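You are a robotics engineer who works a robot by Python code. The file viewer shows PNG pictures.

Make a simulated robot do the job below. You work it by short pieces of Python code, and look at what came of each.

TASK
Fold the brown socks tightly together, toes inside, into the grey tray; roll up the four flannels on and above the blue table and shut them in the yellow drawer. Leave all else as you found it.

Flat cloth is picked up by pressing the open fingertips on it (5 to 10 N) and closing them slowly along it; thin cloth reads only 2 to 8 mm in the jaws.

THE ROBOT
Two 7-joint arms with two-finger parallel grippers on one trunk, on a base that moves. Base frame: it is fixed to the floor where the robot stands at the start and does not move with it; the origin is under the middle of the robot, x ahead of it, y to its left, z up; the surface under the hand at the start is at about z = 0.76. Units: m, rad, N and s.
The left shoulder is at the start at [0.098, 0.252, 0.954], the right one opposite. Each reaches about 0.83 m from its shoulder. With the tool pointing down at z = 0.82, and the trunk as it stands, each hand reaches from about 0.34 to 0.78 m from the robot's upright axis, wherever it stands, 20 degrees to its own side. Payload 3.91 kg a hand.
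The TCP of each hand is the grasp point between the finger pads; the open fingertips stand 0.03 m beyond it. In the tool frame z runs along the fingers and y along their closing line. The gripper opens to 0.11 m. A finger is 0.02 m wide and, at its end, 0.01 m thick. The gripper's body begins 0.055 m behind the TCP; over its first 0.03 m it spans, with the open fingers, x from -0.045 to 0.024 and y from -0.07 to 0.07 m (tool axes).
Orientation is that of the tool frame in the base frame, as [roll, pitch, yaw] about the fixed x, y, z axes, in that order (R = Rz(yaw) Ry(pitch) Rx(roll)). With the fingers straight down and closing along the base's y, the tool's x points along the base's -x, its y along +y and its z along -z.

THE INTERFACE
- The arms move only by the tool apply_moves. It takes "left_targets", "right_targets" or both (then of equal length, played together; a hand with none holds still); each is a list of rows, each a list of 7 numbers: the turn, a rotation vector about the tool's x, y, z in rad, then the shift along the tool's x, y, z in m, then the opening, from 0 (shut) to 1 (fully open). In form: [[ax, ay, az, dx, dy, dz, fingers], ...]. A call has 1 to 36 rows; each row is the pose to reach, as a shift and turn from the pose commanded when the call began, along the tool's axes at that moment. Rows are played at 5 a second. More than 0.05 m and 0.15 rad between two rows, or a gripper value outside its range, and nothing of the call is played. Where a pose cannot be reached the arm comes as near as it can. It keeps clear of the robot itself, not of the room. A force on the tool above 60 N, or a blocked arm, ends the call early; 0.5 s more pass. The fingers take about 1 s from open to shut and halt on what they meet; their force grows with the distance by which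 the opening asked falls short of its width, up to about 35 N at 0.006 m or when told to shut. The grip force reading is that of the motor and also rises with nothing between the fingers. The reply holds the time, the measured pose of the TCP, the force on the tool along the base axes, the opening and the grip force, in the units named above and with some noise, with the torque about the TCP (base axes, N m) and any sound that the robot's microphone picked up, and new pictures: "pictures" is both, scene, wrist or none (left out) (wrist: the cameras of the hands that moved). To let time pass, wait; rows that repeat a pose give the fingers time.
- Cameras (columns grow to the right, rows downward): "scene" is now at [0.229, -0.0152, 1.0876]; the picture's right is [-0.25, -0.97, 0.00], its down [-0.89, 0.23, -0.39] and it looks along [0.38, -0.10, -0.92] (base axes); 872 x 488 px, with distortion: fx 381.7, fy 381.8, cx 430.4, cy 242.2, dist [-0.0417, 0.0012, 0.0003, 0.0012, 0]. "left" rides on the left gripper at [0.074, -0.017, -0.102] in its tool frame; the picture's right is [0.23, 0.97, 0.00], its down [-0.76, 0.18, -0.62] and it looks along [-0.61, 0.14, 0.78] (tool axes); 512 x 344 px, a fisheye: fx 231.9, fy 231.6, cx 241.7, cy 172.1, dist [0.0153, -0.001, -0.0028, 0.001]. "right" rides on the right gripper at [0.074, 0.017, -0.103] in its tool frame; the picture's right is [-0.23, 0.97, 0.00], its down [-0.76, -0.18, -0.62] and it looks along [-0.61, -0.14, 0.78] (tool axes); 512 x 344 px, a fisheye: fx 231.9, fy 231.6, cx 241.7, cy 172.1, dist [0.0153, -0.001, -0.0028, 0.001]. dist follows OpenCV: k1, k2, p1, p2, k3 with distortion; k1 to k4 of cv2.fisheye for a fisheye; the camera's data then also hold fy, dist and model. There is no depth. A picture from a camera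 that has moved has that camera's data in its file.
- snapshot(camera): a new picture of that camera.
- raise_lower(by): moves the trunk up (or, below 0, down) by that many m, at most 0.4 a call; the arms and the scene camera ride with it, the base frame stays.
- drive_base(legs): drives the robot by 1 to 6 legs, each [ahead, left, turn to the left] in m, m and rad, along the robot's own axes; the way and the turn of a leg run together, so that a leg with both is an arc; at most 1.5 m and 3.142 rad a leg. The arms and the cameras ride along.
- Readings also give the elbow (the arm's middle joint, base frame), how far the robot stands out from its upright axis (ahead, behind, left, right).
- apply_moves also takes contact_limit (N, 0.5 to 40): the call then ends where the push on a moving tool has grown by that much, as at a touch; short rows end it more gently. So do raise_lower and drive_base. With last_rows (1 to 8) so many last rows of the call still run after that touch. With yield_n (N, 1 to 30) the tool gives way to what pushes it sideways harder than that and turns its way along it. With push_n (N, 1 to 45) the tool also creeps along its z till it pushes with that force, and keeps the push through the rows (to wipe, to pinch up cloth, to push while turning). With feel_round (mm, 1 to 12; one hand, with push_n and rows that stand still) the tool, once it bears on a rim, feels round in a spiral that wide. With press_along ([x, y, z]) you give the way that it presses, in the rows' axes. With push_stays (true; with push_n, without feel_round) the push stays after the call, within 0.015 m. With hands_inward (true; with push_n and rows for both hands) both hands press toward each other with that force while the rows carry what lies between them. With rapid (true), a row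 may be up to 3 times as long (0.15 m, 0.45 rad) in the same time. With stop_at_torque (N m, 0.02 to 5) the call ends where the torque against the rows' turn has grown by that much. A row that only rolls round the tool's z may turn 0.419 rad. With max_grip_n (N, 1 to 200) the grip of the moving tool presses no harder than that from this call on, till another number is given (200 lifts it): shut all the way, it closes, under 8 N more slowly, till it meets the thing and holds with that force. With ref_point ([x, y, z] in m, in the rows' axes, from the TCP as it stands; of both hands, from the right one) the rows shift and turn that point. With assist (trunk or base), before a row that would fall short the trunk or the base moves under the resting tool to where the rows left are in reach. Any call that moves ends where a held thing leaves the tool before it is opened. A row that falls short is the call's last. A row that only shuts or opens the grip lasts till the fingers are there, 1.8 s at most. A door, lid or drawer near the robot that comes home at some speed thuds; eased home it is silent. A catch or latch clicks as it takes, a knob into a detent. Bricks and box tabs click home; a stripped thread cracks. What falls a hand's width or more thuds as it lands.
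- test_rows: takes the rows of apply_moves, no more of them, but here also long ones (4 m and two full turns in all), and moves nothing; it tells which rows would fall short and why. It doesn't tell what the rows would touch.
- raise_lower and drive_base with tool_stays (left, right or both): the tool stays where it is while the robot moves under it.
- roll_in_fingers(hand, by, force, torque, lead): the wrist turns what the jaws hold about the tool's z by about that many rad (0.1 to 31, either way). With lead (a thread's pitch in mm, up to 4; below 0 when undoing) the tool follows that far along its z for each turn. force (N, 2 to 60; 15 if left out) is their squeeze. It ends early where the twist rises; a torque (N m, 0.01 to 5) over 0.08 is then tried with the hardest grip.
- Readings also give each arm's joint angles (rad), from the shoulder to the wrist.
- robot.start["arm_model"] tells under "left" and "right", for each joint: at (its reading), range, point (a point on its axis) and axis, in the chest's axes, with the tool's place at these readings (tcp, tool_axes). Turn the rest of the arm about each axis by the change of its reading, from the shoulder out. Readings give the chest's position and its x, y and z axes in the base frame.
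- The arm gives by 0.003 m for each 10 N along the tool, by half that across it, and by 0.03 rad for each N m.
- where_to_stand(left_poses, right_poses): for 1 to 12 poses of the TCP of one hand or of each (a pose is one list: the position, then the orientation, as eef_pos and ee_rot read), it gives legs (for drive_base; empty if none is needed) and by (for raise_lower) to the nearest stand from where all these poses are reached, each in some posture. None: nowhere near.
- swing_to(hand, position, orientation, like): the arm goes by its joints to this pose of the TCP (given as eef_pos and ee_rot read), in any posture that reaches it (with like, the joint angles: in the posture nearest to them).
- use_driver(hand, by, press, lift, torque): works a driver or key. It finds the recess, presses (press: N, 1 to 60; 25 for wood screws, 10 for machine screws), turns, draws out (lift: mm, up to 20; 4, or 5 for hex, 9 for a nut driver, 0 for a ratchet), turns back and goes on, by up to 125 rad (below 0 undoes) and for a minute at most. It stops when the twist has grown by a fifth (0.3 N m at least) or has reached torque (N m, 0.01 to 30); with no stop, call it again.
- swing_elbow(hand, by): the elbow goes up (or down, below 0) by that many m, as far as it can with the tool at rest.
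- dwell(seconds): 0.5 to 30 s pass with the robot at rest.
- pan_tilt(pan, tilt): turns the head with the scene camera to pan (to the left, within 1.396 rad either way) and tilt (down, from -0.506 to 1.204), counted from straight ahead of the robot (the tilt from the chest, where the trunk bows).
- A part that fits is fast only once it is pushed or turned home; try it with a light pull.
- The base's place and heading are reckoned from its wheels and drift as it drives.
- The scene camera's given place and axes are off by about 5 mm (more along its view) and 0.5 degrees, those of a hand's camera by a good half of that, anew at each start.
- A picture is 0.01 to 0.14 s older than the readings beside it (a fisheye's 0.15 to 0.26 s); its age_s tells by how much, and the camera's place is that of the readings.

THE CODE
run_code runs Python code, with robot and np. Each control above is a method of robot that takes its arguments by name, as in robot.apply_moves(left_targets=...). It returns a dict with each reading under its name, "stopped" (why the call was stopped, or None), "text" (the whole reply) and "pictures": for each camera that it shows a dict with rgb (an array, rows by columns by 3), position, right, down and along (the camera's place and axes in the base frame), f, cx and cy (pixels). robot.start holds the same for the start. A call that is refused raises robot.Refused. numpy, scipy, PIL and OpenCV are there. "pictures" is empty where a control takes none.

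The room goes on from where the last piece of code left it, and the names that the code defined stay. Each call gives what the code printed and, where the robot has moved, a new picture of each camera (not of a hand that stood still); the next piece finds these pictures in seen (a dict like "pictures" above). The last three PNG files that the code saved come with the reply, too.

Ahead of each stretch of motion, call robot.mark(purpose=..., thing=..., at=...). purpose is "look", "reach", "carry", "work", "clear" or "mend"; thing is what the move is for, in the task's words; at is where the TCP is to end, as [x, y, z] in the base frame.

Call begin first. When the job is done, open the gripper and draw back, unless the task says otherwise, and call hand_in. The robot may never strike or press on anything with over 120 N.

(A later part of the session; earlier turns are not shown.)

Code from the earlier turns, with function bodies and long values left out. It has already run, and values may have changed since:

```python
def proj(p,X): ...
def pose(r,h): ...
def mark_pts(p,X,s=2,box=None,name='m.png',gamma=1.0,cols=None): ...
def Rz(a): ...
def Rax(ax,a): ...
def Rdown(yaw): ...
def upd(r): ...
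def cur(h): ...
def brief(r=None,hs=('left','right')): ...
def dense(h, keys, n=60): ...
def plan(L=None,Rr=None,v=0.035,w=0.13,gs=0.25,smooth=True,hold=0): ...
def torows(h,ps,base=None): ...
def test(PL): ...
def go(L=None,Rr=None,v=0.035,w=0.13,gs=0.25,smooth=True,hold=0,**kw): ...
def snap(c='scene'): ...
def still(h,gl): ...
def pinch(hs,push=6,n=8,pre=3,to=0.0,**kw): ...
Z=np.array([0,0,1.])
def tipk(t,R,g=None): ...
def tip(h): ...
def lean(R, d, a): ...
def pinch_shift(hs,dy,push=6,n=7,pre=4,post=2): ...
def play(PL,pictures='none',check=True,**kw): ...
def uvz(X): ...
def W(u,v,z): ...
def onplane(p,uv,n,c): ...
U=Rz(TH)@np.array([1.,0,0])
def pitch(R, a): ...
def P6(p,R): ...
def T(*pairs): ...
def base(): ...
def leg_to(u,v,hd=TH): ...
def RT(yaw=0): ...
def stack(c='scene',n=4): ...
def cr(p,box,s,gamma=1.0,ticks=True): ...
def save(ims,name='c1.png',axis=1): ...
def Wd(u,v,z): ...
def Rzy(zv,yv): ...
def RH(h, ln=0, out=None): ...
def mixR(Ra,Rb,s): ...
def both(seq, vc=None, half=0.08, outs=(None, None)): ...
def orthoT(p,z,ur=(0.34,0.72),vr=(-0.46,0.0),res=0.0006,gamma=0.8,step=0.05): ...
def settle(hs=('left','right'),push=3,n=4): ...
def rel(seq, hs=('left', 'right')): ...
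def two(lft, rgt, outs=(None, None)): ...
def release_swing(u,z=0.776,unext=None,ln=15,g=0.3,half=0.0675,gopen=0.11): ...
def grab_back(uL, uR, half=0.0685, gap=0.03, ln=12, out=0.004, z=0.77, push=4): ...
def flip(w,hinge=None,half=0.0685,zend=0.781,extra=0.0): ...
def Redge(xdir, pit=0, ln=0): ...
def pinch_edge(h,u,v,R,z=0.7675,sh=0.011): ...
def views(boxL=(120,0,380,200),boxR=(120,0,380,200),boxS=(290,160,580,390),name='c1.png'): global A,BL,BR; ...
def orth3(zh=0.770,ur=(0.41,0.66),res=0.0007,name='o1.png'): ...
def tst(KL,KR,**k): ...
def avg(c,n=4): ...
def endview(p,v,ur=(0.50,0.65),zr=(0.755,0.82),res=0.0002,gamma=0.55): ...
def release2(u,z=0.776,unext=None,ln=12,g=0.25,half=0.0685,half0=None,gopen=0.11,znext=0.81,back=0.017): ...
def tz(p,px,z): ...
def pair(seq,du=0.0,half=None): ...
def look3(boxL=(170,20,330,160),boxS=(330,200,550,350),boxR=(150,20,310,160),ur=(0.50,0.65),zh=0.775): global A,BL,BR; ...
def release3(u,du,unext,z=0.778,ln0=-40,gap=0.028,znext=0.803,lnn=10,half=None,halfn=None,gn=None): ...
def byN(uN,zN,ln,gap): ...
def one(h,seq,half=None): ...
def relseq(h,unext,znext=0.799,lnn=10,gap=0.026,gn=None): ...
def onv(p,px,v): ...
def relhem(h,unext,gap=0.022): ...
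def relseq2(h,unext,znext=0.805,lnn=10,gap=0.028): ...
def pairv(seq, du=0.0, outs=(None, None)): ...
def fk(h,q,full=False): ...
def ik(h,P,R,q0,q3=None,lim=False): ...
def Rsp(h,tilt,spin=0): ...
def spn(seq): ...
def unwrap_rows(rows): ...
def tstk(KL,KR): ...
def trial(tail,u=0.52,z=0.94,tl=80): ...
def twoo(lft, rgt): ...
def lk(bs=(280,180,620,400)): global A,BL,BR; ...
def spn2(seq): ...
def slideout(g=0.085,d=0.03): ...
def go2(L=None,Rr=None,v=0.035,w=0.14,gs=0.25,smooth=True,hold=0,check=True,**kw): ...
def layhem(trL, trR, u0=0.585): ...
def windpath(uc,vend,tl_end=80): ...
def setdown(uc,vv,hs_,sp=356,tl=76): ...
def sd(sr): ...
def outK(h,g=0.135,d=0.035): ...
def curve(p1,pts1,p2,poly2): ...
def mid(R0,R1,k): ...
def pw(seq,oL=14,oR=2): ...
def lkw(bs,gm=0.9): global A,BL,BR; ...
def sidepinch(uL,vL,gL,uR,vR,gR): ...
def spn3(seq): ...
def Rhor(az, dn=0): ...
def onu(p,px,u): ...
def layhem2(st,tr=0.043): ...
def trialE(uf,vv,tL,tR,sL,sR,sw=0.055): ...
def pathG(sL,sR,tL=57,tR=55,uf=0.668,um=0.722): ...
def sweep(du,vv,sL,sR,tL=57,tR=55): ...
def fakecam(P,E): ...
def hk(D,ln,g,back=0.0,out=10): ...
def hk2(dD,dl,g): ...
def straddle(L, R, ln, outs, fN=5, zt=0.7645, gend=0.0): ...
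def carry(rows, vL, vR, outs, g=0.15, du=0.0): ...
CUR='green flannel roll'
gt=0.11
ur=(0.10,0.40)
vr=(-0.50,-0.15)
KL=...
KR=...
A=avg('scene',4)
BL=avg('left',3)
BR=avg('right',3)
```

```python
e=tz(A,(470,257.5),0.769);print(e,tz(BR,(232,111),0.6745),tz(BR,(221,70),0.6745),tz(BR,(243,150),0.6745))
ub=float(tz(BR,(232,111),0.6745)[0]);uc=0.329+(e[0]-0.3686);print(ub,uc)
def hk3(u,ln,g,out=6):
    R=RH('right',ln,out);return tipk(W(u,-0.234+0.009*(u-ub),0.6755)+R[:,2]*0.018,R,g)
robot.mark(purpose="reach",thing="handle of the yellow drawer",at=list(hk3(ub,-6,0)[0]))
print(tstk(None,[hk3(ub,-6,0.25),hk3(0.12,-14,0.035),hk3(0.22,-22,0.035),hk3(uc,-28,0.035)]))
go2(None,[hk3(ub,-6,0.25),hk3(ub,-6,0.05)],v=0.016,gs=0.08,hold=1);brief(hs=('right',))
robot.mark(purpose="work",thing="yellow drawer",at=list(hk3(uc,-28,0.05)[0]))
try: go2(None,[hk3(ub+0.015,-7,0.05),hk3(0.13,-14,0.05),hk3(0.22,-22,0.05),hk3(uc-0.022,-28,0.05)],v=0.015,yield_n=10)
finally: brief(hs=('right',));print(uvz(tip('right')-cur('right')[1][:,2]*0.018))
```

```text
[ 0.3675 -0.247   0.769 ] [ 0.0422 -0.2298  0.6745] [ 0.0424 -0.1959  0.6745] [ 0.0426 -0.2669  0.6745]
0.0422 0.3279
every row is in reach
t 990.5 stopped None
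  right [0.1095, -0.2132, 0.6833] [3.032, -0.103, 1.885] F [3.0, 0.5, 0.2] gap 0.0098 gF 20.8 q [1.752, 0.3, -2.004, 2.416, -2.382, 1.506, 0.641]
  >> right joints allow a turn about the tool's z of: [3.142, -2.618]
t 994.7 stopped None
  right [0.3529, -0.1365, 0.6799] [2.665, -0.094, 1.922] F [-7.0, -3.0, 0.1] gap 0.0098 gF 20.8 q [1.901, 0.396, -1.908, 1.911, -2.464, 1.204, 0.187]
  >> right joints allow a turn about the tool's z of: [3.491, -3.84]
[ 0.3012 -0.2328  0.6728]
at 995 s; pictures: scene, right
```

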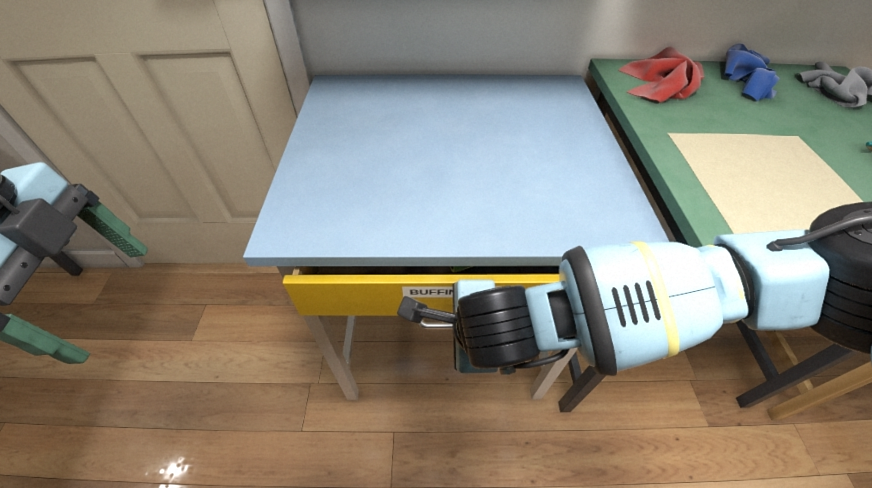

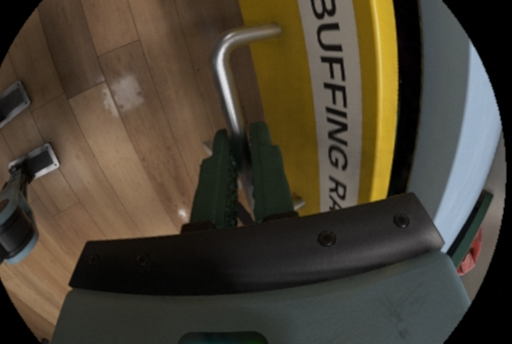

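```python
t0=tip('right');R0_=cur('right')[1]
r=go(None,[tipk(t0+U*0.036+Z*0.001,R0_,0.05)],v=0.004,contact_limit=9);brief(hs=('right',));print(uvz(tip('right')-cur('right')[1][:,2]*0.018))
```

```text
t 997.5 stopped stopped in row 11 (right hand): the force on the tool changed by as much as was asked; the commanded pose now lies on the row's line, as far along as the tool got
  right [0.3804, -0.1279, 0.6797] [2.669, -0.093, 1.922] F [-2.7, -2.4, -0.1] gap 0.0098 gF 21.1 q [1.908, 0.384, -1.887, 1.817, -2.416, 1.154, 0.108]
  >> right joints allow a turn about the tool's z of: [3.491, -3.665]
  >> heard: thud
  >> stopped in row 11 (right hand): the force on the tool changed by as much as was asked; the commanded pose now lies on the row's line, as far along as the tool got
[ 0.33   -0.2327  0.6726]
at 997 s; pictures: scene, right
```

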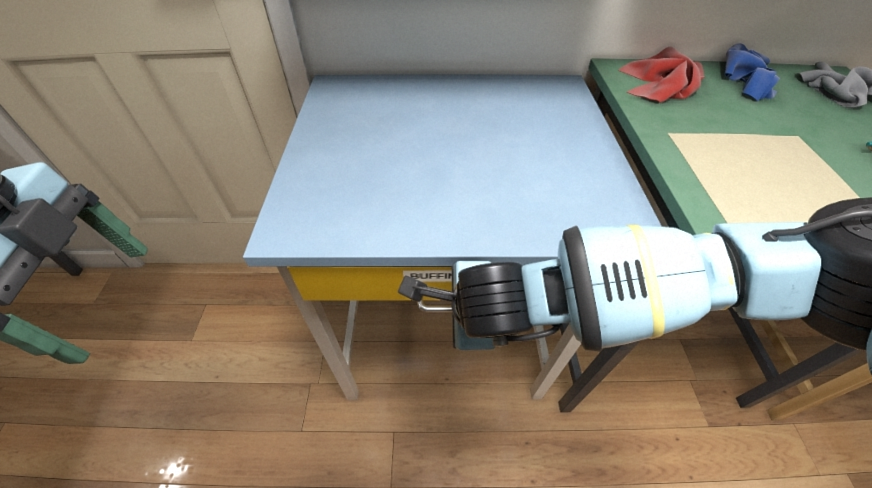

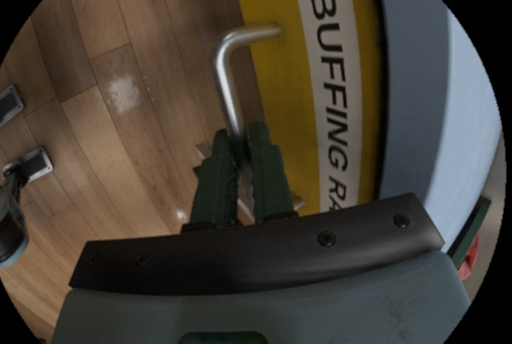

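```python
t0=tip('right');R0_=cur('right')[1];z=R0_[:,2]
robot.mark(purpose="clear",thing="yellow drawer",at=list(W(0.22,-0.47,0.90)))
go2(None,[tipk(t0-U*0.001,R0_,0.22),tipk(t0-z*0.04-U*0.001,R0_,0.26)],v=0.018,gs=0.08)
go2(None,[tipk(W(0.26,-0.28,0.775),RH('right',-17,8),0.5),tipk(W(0.235,-0.39,0.845),RH('right',-6,10),0.85),tipk(W(0.225,-0.47,0.87),RH('right',0,11),1.0)],v=0.035);brief()
A=avg('scene',4);BR=avg('right',3)
save([cr(A,(230,230,700,340),2.8,0.8)],'a.png')
```

```text
t 1001.9 stopped None
  left [0.1783, 0.1959, 0.896] [3.136, 0.188, 1.866] F [0.3, 0.2, -0.1] gap 0.1098 gF 0.1 q [2.105, 1.326, -1.382, 2.168, 1.761, -1.55, -0.721]
  right [0.3533, -0.3884, 0.8962] [3.14, -0.197, 1.864] F [-0.3, 0.0, 0.3] gap 0.11 gF 0.0 q [2.278, 1.246, -1.574, 2.21, -1.361, 1.475, -0.604]
  >> right joints allow a turn about the tool's z of: [3.491, -2.269]
at 1002 s; pictures: scene, right, a.png
```

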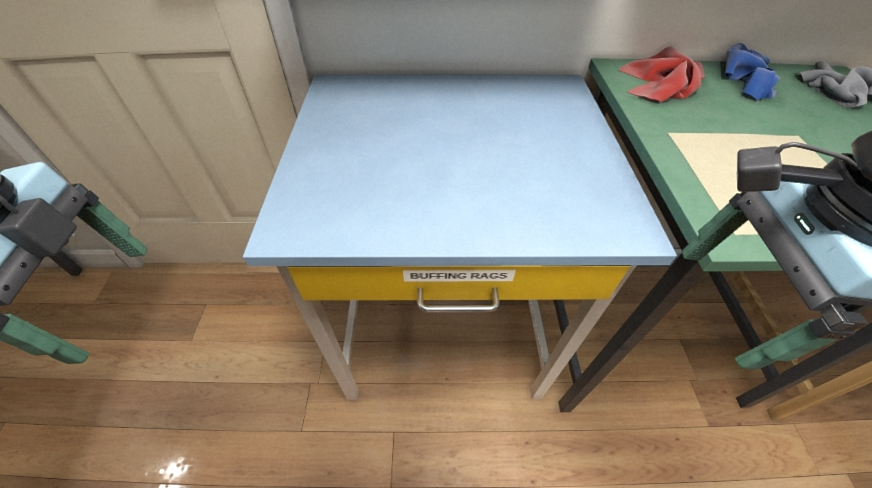

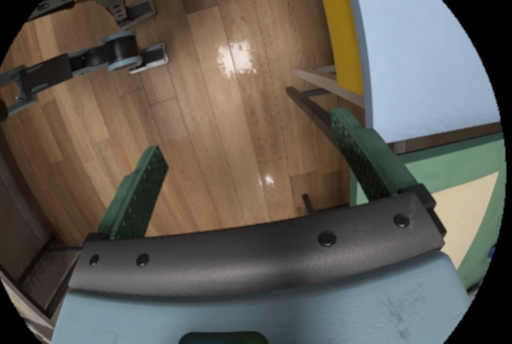

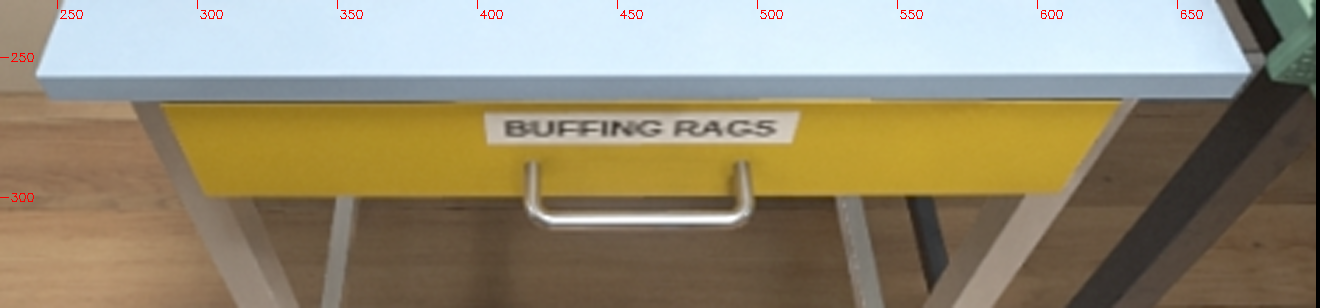

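```python
print('bar now',tz(A,(458,307.5),0.6805),'edge',tz(A,(458,256.5),0.769),' front bottom',onu(A,(458,299),0.375))
robot.mark(purpose="look",thing="brown socks in the grey tray",at=list(cur('right')[0]))
r=upd(robot.pan_tilt(pan=0.0,tilt=0.0))
S=avg('scene',4);save([cr(S,(0,0,872,488),1.5,0.85)],'a.png')
```

```text
bar now [ 0.3367 -0.233   0.6805] edge [ 0.3687 -0.2296  0.769 ]  front bottom [ 0.375  -0.237   0.6426]
at 1003 s; pictures: scene, a.png
```

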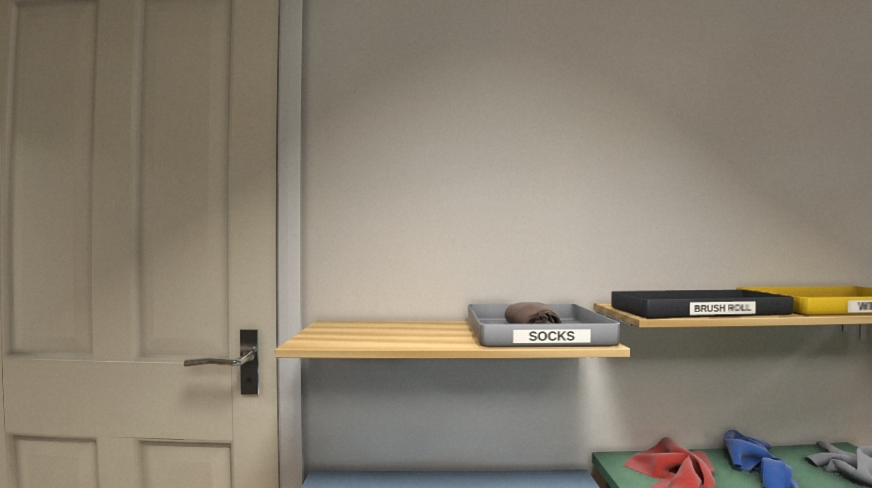

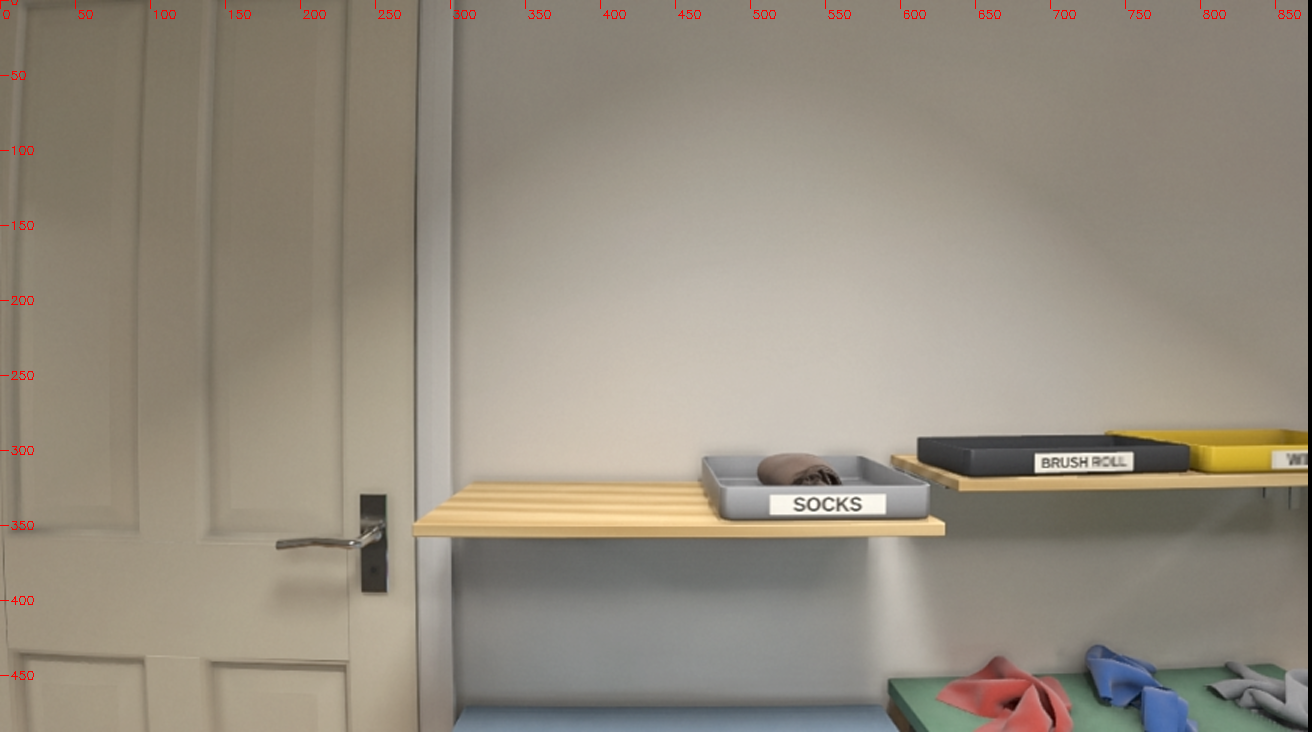

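Request:
hand_in()

```text
Handed in.
```

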